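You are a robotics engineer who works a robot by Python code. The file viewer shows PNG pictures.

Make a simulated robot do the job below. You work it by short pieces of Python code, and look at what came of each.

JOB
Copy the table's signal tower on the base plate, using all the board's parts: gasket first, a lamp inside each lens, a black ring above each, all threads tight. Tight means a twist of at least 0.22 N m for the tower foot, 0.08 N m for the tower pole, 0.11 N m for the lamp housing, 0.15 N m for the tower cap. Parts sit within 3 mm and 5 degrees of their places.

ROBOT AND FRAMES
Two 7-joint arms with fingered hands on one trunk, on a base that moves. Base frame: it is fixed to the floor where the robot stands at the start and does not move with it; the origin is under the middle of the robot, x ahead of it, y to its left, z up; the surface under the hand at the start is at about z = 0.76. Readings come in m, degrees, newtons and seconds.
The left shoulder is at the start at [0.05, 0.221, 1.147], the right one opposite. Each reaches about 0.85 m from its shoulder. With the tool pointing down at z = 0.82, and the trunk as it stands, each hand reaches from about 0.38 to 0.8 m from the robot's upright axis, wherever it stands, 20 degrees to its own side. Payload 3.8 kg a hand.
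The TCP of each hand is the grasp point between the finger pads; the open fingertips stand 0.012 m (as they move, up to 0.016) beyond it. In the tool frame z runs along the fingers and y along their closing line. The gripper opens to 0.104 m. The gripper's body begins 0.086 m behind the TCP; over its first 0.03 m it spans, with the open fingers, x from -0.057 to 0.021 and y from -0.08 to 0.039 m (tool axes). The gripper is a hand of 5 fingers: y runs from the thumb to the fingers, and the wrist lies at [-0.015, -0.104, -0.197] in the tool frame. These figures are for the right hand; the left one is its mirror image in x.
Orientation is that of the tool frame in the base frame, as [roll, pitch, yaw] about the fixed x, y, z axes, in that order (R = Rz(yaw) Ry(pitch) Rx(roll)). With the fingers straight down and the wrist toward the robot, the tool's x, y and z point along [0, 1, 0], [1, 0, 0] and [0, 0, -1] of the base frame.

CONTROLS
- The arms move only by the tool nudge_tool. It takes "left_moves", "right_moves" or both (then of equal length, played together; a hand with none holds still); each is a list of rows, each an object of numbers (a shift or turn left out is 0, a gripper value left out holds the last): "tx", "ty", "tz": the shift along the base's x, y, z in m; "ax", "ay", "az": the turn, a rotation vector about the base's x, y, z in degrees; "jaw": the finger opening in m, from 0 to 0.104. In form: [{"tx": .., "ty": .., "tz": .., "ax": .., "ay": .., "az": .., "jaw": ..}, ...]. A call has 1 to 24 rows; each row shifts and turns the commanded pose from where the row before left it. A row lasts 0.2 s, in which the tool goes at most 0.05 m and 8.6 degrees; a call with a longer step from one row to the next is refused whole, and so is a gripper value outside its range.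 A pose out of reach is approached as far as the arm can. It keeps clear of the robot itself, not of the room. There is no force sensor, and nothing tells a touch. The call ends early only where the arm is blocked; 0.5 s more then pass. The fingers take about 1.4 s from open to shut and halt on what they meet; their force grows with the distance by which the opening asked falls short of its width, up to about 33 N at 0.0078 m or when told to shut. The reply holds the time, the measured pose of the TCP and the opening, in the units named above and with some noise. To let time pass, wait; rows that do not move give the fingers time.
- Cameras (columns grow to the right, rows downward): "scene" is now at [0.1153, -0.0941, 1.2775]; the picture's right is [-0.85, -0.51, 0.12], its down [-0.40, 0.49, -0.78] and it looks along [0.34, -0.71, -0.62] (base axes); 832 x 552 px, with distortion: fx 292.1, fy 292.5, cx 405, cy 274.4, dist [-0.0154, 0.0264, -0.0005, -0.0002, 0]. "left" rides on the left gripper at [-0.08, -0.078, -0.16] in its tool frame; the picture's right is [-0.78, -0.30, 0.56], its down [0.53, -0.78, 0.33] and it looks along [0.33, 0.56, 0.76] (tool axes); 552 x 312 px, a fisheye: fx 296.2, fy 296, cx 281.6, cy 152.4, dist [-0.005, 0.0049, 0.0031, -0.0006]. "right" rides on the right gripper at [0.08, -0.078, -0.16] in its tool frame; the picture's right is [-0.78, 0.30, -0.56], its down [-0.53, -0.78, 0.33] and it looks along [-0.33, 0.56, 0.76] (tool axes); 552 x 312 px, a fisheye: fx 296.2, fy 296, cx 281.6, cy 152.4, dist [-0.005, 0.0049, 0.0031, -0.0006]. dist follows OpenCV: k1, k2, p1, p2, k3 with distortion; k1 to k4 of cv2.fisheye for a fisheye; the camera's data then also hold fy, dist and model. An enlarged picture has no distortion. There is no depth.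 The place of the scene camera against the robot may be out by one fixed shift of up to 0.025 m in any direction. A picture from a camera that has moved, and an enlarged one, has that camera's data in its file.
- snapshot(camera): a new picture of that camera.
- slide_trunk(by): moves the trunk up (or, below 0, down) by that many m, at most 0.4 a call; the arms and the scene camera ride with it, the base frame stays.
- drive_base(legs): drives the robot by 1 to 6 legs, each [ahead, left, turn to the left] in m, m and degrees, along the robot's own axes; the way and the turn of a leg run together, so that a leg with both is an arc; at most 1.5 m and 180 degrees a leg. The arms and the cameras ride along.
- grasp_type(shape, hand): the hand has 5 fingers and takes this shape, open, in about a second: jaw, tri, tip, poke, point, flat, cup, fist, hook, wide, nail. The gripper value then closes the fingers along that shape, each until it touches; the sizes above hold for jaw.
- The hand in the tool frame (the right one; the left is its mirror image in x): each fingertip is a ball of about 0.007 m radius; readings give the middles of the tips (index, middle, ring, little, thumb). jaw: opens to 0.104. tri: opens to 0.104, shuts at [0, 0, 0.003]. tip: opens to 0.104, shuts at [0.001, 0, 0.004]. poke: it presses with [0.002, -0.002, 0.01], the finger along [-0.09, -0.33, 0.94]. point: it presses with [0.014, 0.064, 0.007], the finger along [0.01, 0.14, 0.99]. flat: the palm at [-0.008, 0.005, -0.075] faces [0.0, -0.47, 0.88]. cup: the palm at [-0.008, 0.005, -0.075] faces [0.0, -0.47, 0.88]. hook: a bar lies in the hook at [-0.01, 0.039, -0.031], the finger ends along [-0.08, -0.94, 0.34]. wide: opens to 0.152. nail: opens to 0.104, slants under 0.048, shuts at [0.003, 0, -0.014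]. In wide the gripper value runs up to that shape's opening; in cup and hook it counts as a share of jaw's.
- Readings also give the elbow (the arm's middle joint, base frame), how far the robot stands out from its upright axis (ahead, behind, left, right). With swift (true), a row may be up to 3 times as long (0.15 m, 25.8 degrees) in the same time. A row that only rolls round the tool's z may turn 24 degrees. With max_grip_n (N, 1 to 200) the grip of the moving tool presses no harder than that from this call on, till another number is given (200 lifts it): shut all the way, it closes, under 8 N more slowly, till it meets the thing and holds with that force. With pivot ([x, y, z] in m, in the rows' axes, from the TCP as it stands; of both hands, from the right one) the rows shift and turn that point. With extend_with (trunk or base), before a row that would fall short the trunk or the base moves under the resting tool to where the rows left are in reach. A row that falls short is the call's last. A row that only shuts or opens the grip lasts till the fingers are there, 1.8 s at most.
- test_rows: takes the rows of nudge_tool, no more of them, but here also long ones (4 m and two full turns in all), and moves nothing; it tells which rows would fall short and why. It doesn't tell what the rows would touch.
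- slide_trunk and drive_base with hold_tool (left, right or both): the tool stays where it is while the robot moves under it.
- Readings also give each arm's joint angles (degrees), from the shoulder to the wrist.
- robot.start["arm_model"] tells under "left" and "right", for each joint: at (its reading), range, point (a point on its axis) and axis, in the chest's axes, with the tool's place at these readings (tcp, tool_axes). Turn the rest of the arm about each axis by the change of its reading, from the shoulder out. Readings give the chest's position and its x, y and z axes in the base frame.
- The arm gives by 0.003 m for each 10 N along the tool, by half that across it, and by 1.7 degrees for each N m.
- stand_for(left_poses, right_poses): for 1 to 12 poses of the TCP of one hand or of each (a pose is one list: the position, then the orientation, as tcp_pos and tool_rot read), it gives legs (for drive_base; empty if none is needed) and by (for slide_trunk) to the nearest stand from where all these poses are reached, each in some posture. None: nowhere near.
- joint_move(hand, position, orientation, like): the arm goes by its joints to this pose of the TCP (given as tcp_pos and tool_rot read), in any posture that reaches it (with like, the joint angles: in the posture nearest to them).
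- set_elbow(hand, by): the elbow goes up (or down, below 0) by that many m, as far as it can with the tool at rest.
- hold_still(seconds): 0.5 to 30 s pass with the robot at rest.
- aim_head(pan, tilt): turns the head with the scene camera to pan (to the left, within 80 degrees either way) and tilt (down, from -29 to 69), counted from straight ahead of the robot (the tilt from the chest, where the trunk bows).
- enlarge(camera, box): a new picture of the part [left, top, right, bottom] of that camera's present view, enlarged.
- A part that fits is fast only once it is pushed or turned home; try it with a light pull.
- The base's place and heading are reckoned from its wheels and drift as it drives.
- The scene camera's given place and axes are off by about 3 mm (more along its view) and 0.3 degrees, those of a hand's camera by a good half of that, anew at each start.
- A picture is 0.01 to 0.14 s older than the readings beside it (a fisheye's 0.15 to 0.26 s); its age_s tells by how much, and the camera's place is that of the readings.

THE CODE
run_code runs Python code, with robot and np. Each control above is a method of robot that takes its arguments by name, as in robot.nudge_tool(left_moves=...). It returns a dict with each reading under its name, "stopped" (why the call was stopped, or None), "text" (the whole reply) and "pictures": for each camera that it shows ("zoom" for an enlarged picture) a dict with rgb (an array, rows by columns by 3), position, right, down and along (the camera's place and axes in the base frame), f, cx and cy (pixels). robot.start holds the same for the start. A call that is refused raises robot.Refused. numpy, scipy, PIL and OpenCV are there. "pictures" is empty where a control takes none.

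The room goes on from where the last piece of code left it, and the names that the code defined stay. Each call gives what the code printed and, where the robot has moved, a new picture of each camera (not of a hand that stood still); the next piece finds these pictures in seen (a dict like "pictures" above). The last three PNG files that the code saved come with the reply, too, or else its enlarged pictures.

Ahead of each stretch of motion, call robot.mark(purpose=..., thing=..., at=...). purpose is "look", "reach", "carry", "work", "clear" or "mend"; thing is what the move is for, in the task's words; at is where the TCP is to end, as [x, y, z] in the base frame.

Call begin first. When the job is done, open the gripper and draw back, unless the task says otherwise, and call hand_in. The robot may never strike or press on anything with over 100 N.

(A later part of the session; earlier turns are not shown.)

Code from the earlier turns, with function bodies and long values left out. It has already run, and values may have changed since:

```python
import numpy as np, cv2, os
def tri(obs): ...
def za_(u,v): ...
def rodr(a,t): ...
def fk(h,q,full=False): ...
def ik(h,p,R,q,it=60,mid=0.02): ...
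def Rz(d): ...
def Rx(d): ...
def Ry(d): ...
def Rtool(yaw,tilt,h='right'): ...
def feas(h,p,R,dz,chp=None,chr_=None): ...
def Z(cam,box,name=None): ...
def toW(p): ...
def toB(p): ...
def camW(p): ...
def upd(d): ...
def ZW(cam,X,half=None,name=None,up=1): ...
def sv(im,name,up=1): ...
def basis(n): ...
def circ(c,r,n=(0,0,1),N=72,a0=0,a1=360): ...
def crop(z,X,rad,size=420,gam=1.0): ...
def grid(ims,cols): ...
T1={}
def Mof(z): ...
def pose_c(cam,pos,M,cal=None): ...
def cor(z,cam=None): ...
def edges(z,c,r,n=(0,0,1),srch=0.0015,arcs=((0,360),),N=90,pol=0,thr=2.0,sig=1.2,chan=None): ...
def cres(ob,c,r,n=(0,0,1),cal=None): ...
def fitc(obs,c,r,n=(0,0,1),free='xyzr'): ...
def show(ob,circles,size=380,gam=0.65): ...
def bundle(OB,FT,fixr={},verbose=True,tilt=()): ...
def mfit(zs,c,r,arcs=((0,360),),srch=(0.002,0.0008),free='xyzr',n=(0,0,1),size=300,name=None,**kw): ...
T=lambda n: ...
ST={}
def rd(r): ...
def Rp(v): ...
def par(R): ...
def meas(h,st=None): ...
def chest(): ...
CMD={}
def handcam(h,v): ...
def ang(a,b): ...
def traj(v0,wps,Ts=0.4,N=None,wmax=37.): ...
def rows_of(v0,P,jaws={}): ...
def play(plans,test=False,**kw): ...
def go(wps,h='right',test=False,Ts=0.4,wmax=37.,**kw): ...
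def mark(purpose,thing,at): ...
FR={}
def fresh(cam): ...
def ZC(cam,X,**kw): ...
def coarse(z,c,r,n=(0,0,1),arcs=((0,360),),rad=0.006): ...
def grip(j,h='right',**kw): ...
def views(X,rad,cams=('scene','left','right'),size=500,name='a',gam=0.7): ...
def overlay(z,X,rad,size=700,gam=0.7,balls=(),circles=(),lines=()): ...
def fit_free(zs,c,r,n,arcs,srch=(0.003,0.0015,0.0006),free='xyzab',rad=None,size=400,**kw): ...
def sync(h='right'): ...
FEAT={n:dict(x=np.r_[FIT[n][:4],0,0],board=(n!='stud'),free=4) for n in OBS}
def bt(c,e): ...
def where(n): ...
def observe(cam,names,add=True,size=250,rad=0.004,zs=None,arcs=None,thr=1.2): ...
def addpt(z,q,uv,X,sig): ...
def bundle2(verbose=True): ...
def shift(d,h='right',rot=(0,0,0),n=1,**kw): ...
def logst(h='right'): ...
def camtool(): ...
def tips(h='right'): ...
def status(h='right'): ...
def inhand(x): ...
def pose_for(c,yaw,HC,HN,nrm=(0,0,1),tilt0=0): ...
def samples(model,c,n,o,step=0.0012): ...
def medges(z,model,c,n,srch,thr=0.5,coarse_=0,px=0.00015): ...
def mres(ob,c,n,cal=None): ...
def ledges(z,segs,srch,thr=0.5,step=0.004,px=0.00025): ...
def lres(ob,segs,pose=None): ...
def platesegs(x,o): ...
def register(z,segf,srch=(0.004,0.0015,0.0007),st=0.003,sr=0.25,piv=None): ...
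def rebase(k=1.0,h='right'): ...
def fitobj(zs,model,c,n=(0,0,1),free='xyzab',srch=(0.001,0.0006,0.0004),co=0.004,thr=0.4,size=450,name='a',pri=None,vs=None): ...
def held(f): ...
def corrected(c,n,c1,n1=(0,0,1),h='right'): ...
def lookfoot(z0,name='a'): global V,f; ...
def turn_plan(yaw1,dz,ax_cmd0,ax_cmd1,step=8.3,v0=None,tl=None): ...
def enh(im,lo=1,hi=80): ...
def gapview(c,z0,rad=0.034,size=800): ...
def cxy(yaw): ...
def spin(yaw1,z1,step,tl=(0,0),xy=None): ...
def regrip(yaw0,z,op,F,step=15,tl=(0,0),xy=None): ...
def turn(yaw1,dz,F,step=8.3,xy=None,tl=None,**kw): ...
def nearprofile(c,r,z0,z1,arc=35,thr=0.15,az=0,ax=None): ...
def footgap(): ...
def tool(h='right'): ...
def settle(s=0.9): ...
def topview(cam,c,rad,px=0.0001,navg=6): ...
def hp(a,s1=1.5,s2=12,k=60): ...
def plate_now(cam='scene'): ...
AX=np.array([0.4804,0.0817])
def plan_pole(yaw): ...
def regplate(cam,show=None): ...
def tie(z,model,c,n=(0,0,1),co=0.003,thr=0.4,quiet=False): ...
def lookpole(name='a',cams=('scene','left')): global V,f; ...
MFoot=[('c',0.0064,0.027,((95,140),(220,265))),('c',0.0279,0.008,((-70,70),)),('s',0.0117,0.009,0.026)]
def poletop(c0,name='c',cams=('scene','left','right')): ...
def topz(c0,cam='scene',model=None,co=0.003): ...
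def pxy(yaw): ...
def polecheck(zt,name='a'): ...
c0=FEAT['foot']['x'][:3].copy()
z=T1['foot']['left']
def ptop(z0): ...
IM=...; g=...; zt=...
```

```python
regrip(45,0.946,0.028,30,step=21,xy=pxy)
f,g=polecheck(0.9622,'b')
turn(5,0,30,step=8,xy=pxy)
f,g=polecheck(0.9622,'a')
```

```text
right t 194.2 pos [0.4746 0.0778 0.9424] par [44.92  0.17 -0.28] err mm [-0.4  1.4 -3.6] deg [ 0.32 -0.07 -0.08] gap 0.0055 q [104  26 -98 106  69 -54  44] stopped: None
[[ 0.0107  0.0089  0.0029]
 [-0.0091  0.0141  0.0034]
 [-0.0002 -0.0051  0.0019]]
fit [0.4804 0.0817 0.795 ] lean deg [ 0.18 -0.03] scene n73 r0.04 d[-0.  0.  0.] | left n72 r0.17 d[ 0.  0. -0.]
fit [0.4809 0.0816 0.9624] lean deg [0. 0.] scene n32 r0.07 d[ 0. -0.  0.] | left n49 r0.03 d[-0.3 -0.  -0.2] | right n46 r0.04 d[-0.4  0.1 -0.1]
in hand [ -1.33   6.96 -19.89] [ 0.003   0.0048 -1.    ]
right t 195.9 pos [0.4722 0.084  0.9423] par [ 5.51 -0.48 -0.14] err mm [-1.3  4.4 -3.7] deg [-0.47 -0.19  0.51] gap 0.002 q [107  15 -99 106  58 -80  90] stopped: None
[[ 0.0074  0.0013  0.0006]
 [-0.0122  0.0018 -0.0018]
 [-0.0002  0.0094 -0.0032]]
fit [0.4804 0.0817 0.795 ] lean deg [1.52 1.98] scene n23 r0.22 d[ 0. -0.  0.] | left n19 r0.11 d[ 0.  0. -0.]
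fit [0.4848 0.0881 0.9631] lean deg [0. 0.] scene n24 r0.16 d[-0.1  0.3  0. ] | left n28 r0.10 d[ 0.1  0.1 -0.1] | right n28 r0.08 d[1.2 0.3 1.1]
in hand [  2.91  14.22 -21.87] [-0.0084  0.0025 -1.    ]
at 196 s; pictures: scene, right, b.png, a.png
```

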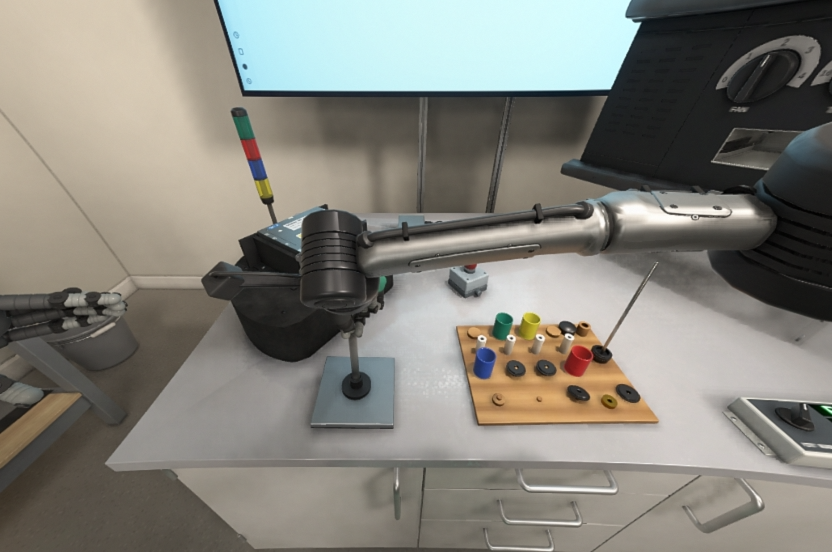

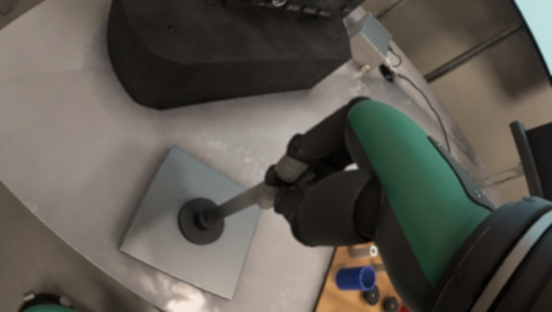

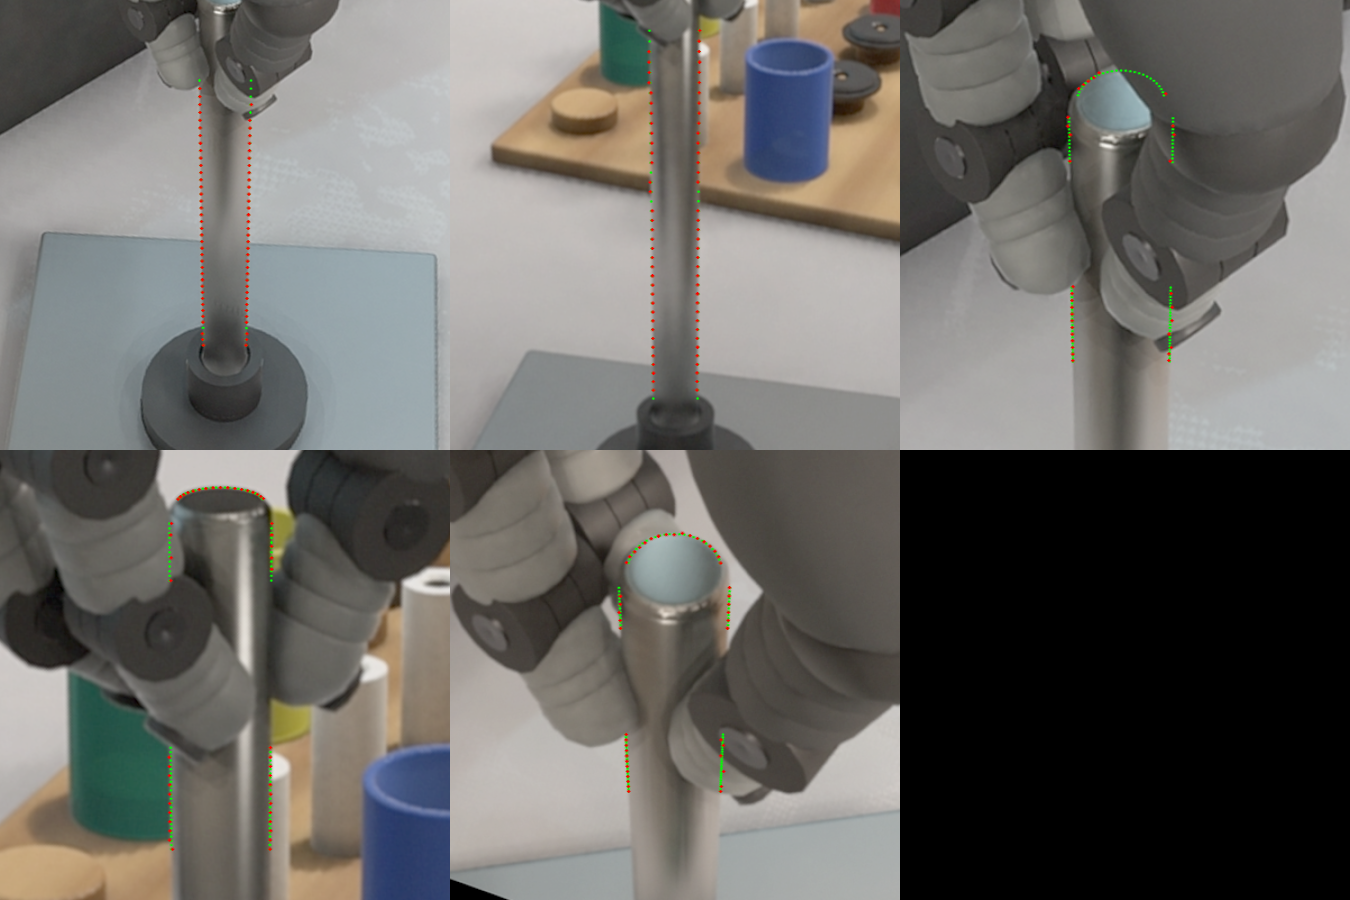

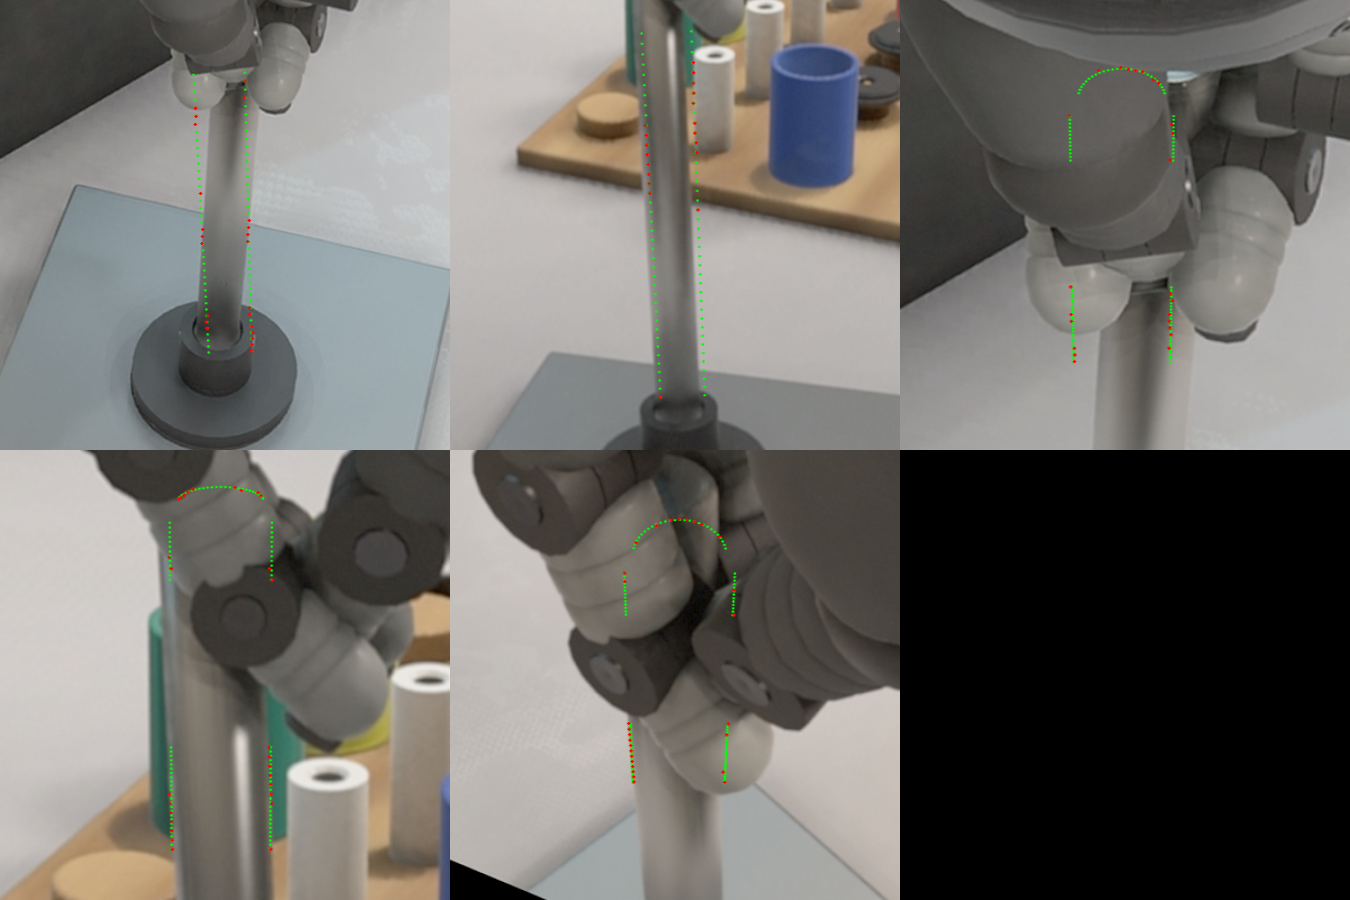

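```python
settle(); status(); print(np.array(ST['right_fingertips']))
Vt=views([0.49,0.082,0.955],0.05,name='b',size=650)
Vw=views([0.49,0.085,0.85],0.14,cams=('scene','left'),name='a',size=900)
```

```text
right t 195.9 pos [0.4722 0.084  0.9423] par [ 5.51 -0.48 -0.14] err mm [-1.3  4.4 -3.7] deg [-0.47 -0.19  0.51] gap 0.002 q [107  15 -99 106  58 -80  90] stopped: None
[[ 0.0074  0.0013  0.0006]
 [-0.0122  0.0018 -0.0018]
 [-0.0248 -0.0047 -0.0648]
 [-0.037  -0.0055 -0.0702]
 [-0.0002  0.0094 -0.0032]]
at 196 s; pictures: b.png, a.png
```

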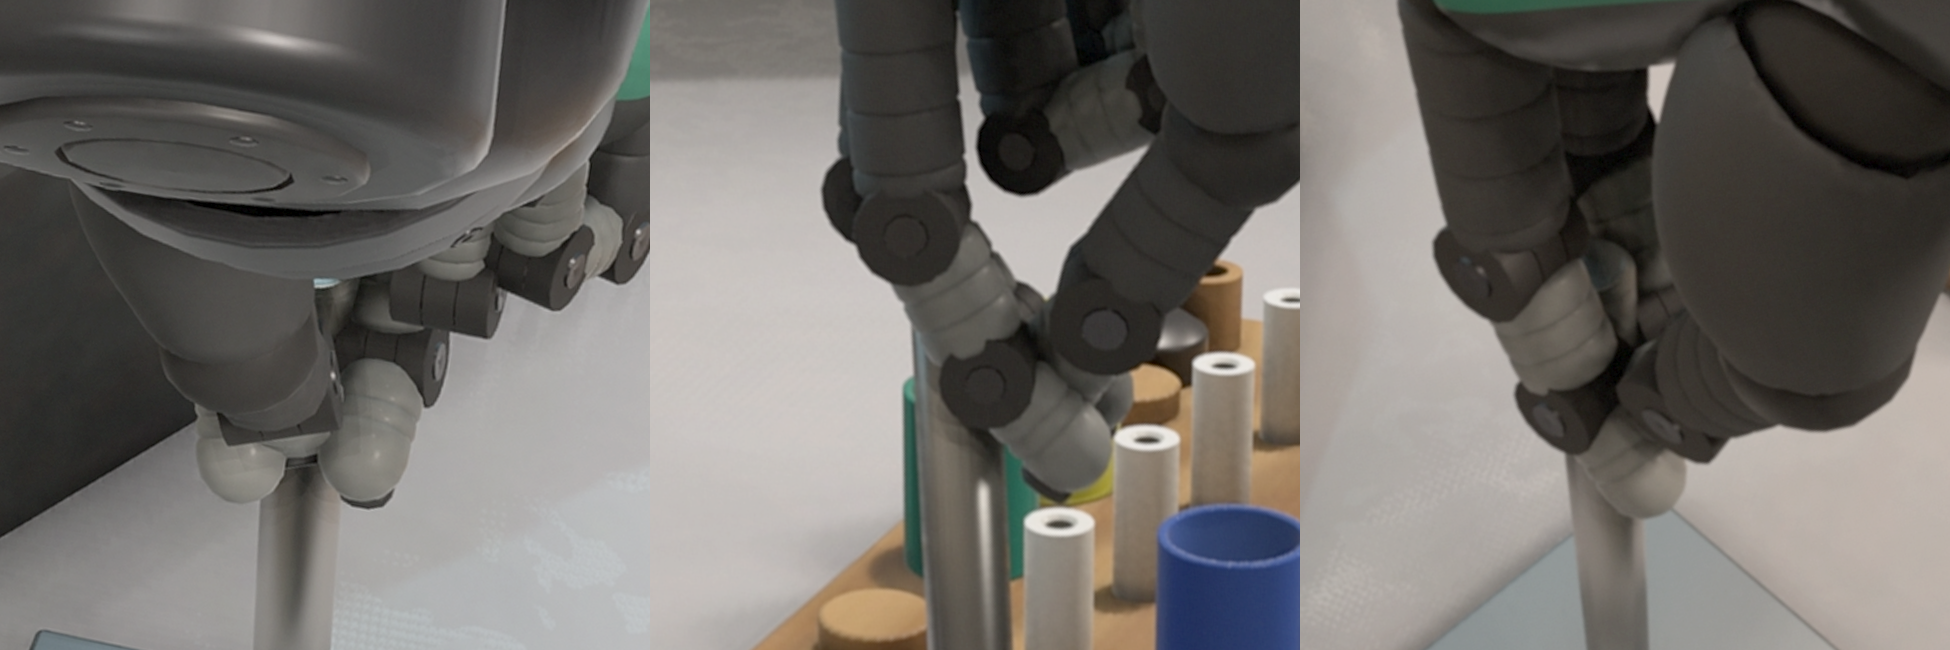

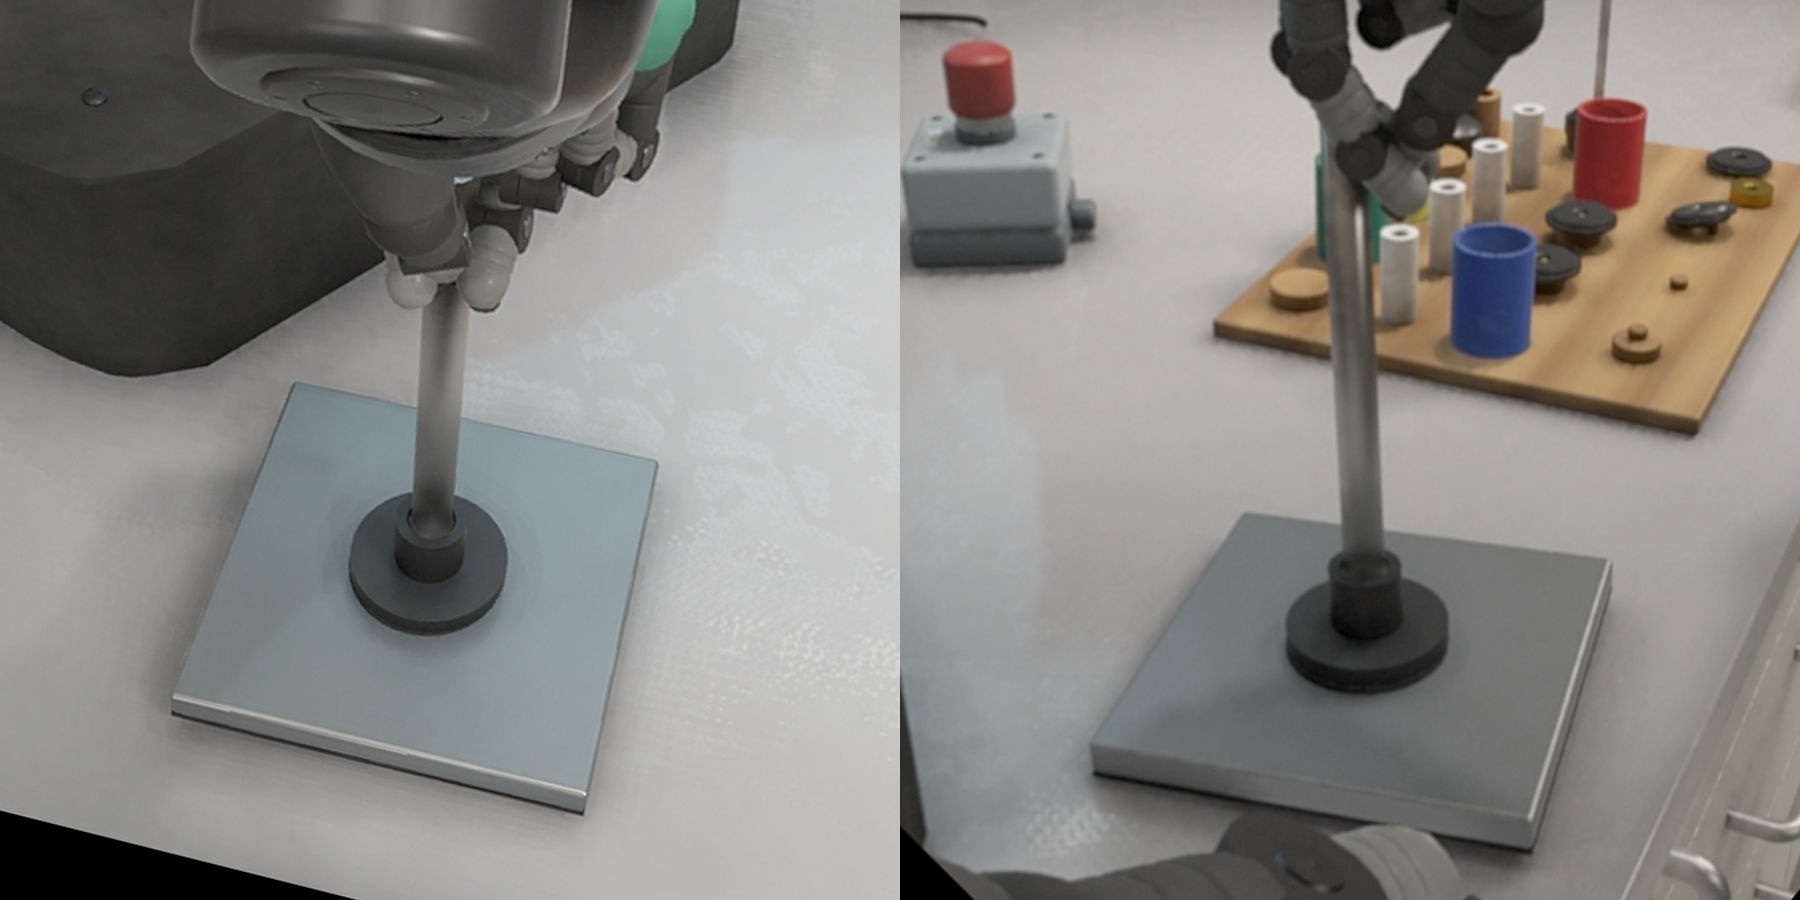

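```python
qs=crop(cor(Vw['scene']),[0.49,0.085,0.85],0.14,900); ql=crop(cor(Vw['left']),[0.49,0.085,0.85],0.14,900)
b,e=tri([(qs,433,517),(ql,464,565)]); print('boss top',b,e)
for n_,a_,b_ in [('far left',(294,383),(191,745)),('far right',(657,461),(345,514)),('near right',(585,795),(711,560)),('near left',(173,698),(628,825))]:
    print(n_,tri([(qs,*a_),(ql,*b_)]))
f=fitobj(Vw,MFoot+[('s',0.0067,0.035,0.15),('c',-0.003,0.0269,((-70,70),))],b-[0.0015,-0.001,0.028],(0.05,-0.03,1),co=0.003,srch=(0.003,0.0015,0.0006),size=700,vs=dict(scene=0.0002,left=0.001))
top=f['c']+f['n']*(0.9624-0.7769); p,R=tool(); print('top',top,R.T@(top-p))
```

```text
boss top [0.485  0.0901 0.8137] [0.0031959584864764234, 0.003195958486476321]
far left (array([0.5493, 0.1624, 0.7779]), [0.009144463503555418, 0.00914446350355553])
far right (array([0.5622, 0.0251, 0.7716]), [0.0008534129612017719, 0.000853412961201915])
near right (array([0.4183, 0.0227, 0.7888]), [0.002047000645299094, 0.0020470006452992548])
near left (array([0.4074, 0.1562, 0.7927]), [0.006334172445094598, 0.006334172445094579])
fit [0.4873 0.0918 0.7868] lean deg [ 3.73 -2.03] scene n166 r0.09 d[0.2 0.  0.1] | left n180 r0.20 d[-6.2 -1.  -2.7]
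top [0.4994 0.0853 0.9718] [-0.0015  0.0273 -0.0294]
at 196 s; pictures: a.png
```

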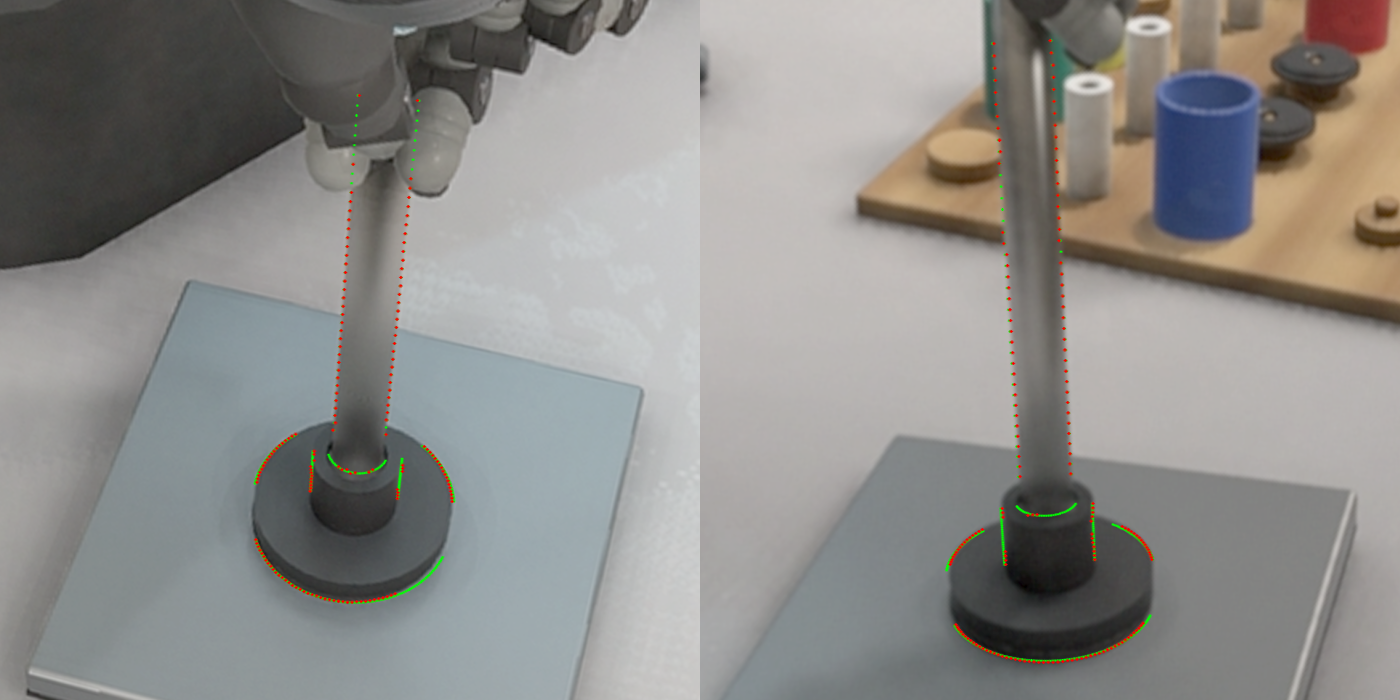

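```python
mark('mend','tower pole',CMD['right'])
rd(robot.nudge_tool(right_moves=[{},{}],max_grip_n=2)); status(); print(np.array(ST['right_fingertips'])[[0,1,4]])
MT=MFoot+[('s',0.0067,0.035,0.15),('c',-0.003,0.0269,((-70,70),))]
def towerfit(c,n,name='a'):
    global Vw
    Vw=views([0.49,0.085,0.85],0.14,cams=('scene','left'),name='b',size=800)
    f=fitobj(Vw,MT,c,n,co=0.006,srch=(0.003,0.0015,0.0006),size=600,vs=dict(scene=0.0002,left=0.001),name=name)
    top=f['c']+f['n']*(0.9624-0.7769); p,R=tool(); print('top',top,R.T@(top-p)); return f
f=towerfit(f['c'],f['n'])
```

```text
right t 196.8 pos [0.4698 0.0808 0.9458] par [ 5.33  0.01 -0.61] err mm [-3.7  1.2 -0.2] deg [ 0.07 -0.61  0.33] gap 0.0002 q [107  15 -99 106  58 -80  91] stopped: None
[[ 0.0074  0.0005  0.0004]
 [-0.0099 -0.0006 -0.0026]
 [ 0.0009  0.0151 -0.0048]]
fit [0.4936 0.0944 0.7778] lean deg [ 1.84 -0.06] scene n197 r0.11 d[ 0.  0. -0.] | left n196 r0.16 d[-0.3 -0.5  0.4]
top [0.4995 0.0942 0.9632] [ 0.0106  0.0311 -0.0171]
at 197 s; pictures: scene, right, b.png, a.png
```

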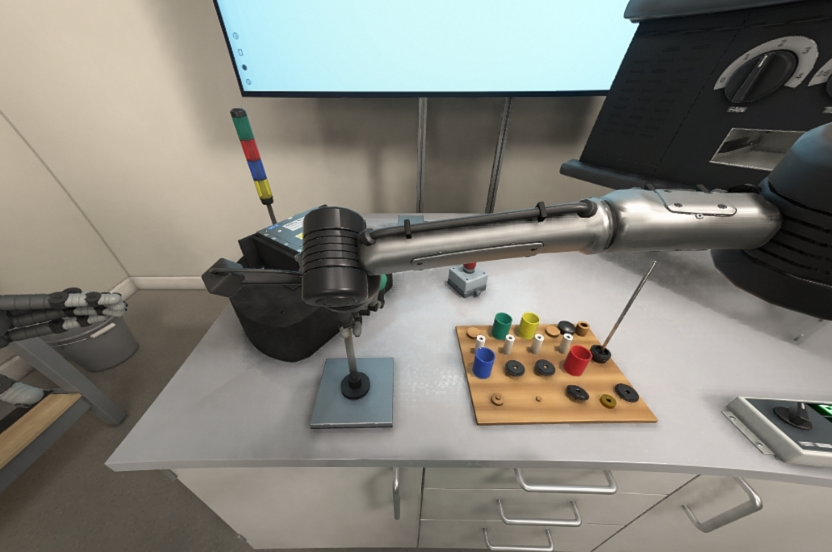

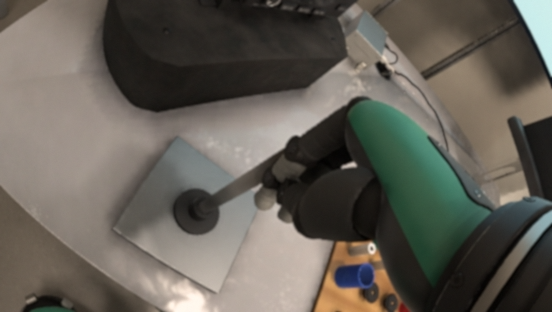

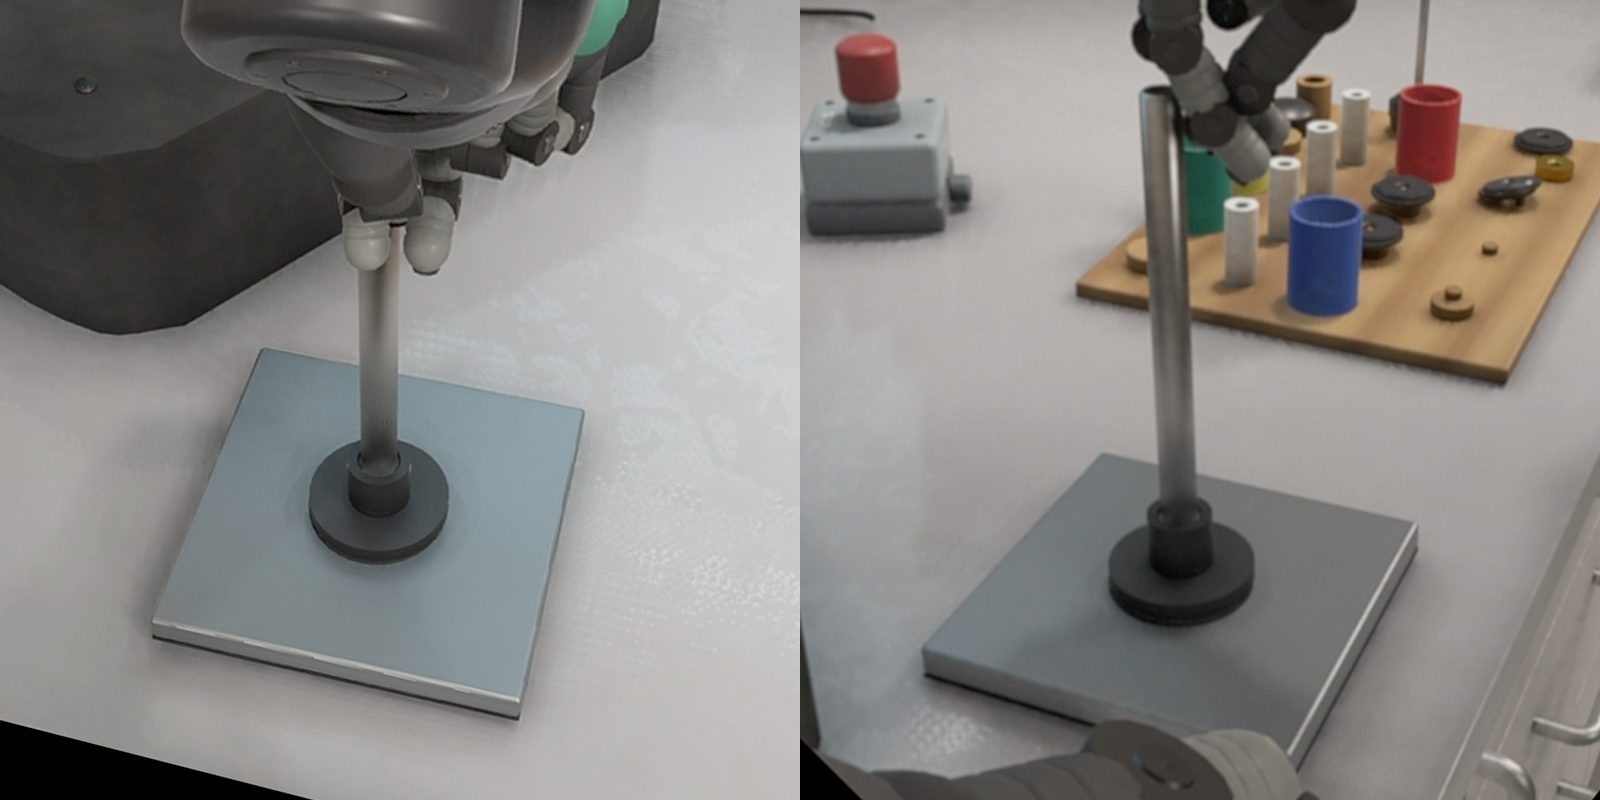

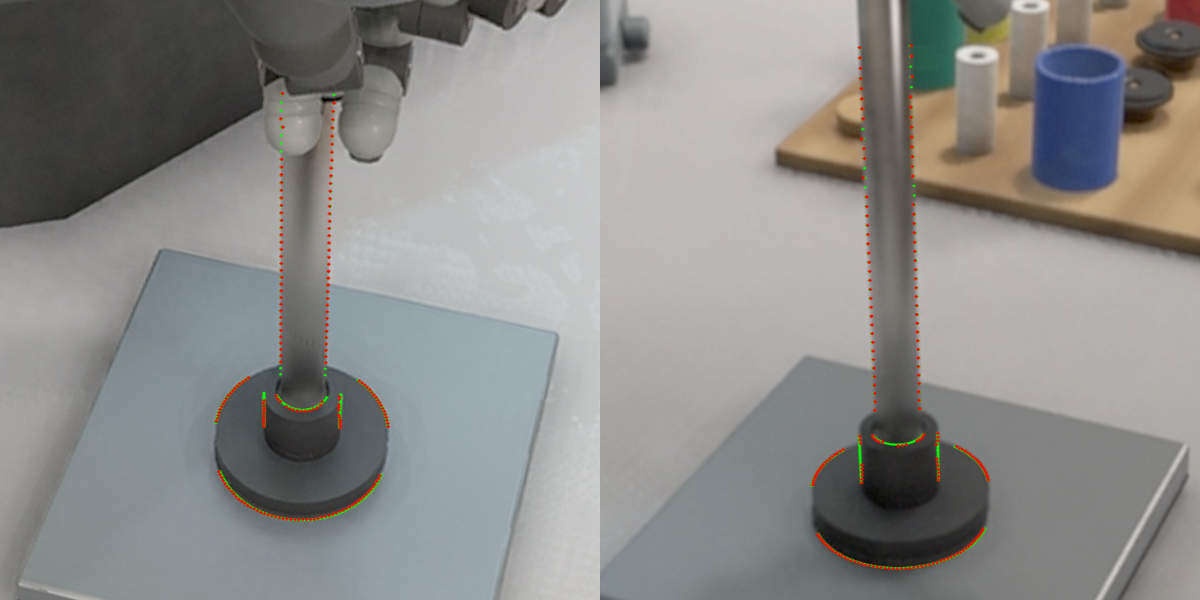

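```python
import inspect
FR.clear()
Vw=views([0.49,0.09,0.88],0.15,cams=('scene','left','right'),name='a',size=650)
Vw2=views([0.487,0.09,0.955],0.05,cams=('scene','left','right'),name='b',size=650)
print(tips(), ST['right_fingertips'])
```

```text
[[0.4696 0.0882 0.9454]
 [0.4701 0.0709 0.9484]
 [0.468  0.0549 1.0115]
 [0.4677 0.0439 1.0162]
 [0.4847 0.0831 0.9507]] [[0.0074, 0.0005, 0.0004], [-0.0099, -0.0006, -0.0026], [-0.0256, -0.0035, -0.0658], [-0.0365, -0.0047, -0.0705], [0.0009, 0.0151, -0.0048]]
at 197 s; pictures: a.png, b.png
```

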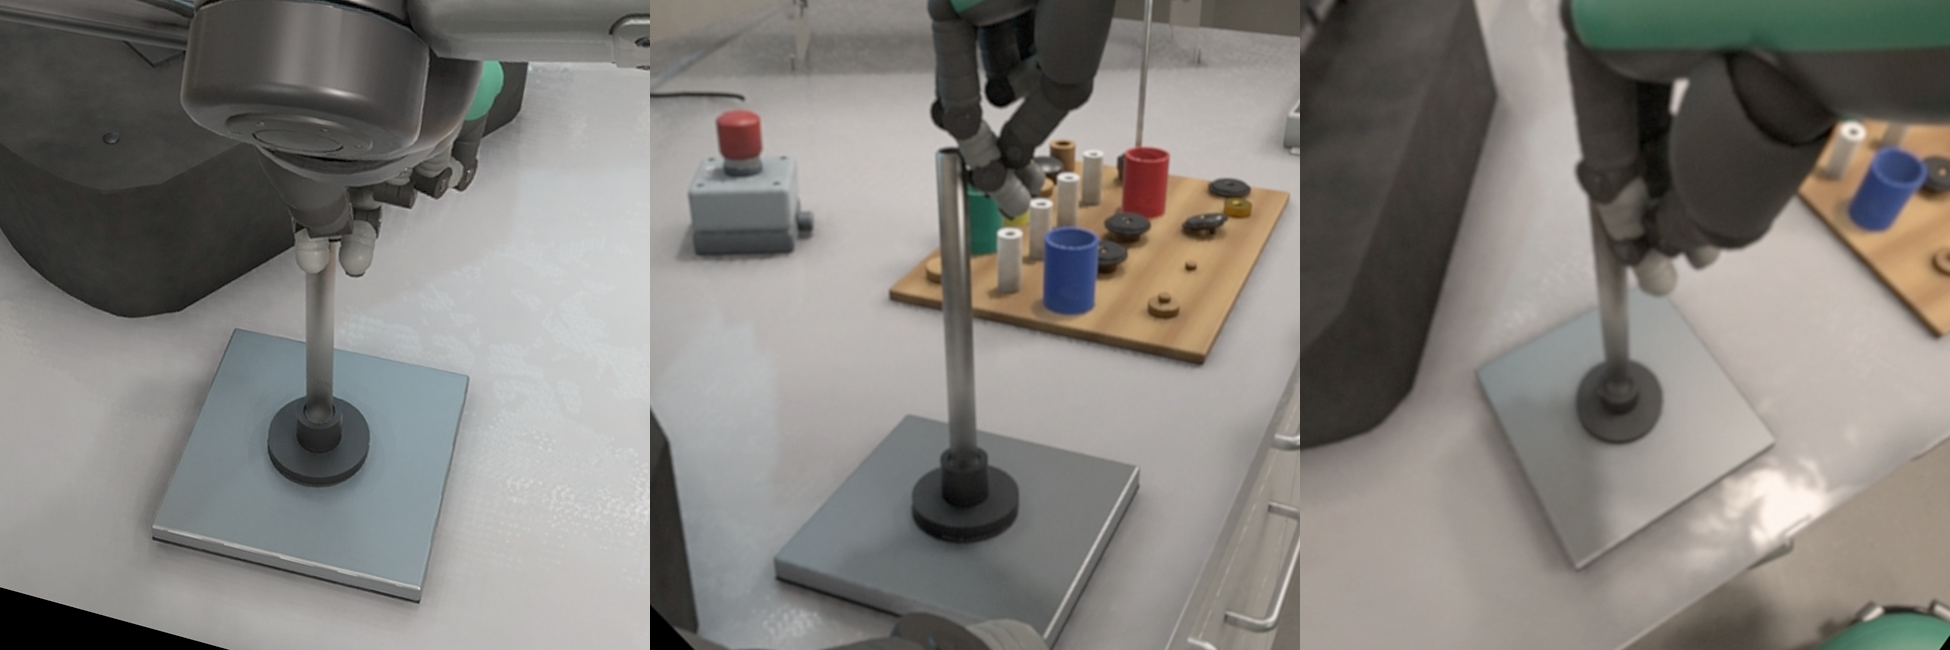

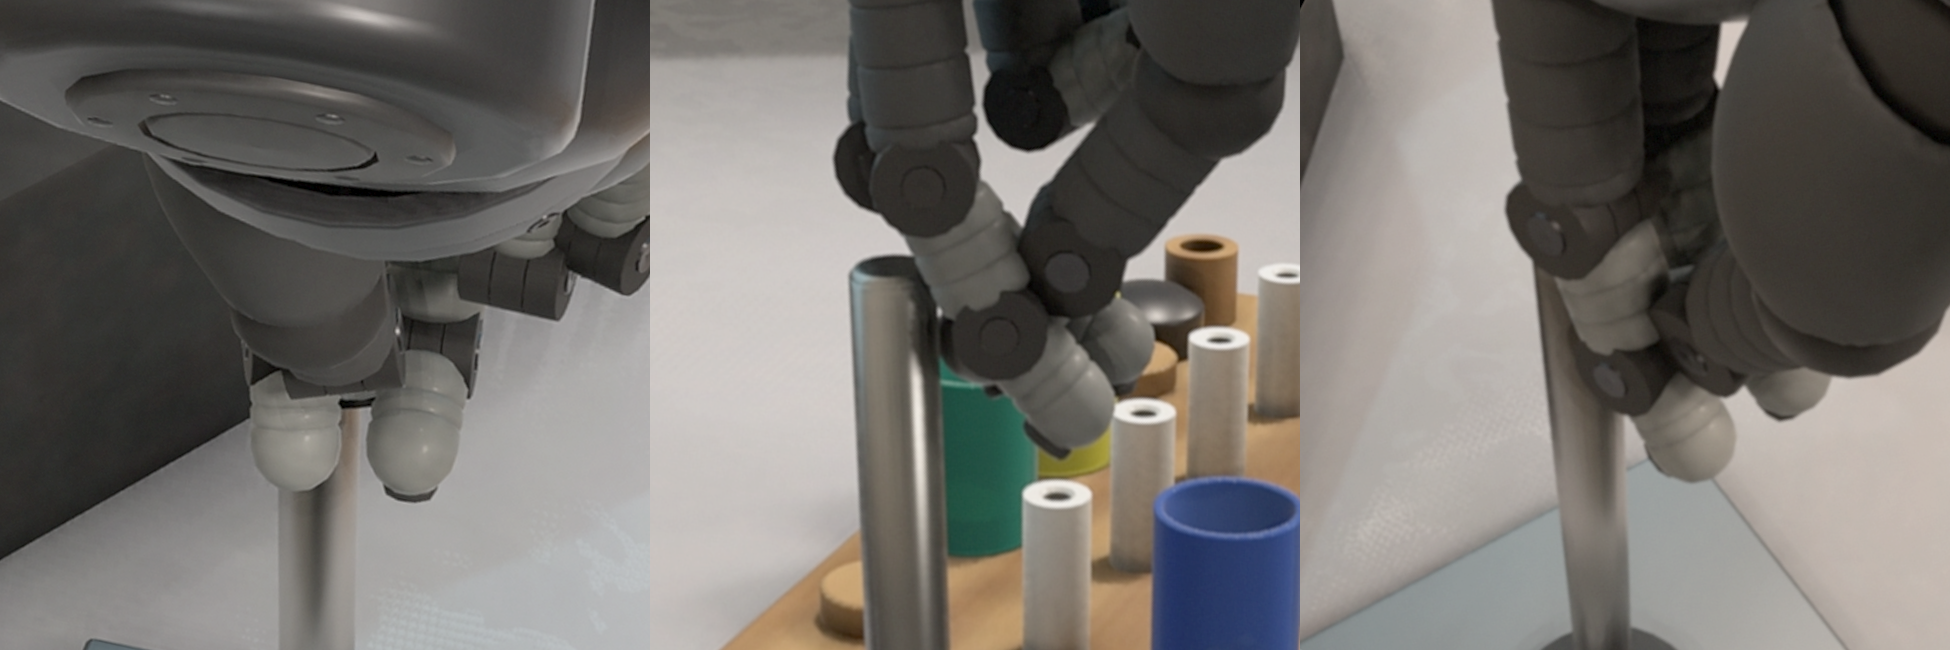

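```python
v=CMD['right'][:6].copy()
mark('mend','tower pole',[v[0]-0.014,v[1],1.0])
go([(v+[-0.012,0,0.003,0,0,0],0.05,None),(v+[-0.014,0,0.055,0,0,0],0.4,None)])
settle()
f=towerfit([0.4925,0.0944,0.7769],(0,0,1))
```

```text
right t 199.3 pos [0.461  0.0796 0.9972] par [ 4.87 -0.02 -0.25] err mm [ 1.5  0.1 -3.8] deg [ 0.   -0.25 -0.13] gap 0.0002 q [112  16 -94 108  65 -84  89] stopped: None
fit [0.4931 0.0944 0.776 ] lean deg [-0.04 -0.12] scene n196 r0.16 d[ 0.  0. -0.] | left n204 r0.16 d[-1.  -0.6  0.9]
top [0.493  0.094  0.9615] [0.0116 0.0329 0.0358]
at 199 s; pictures: scene, right, b.png, a.png
```

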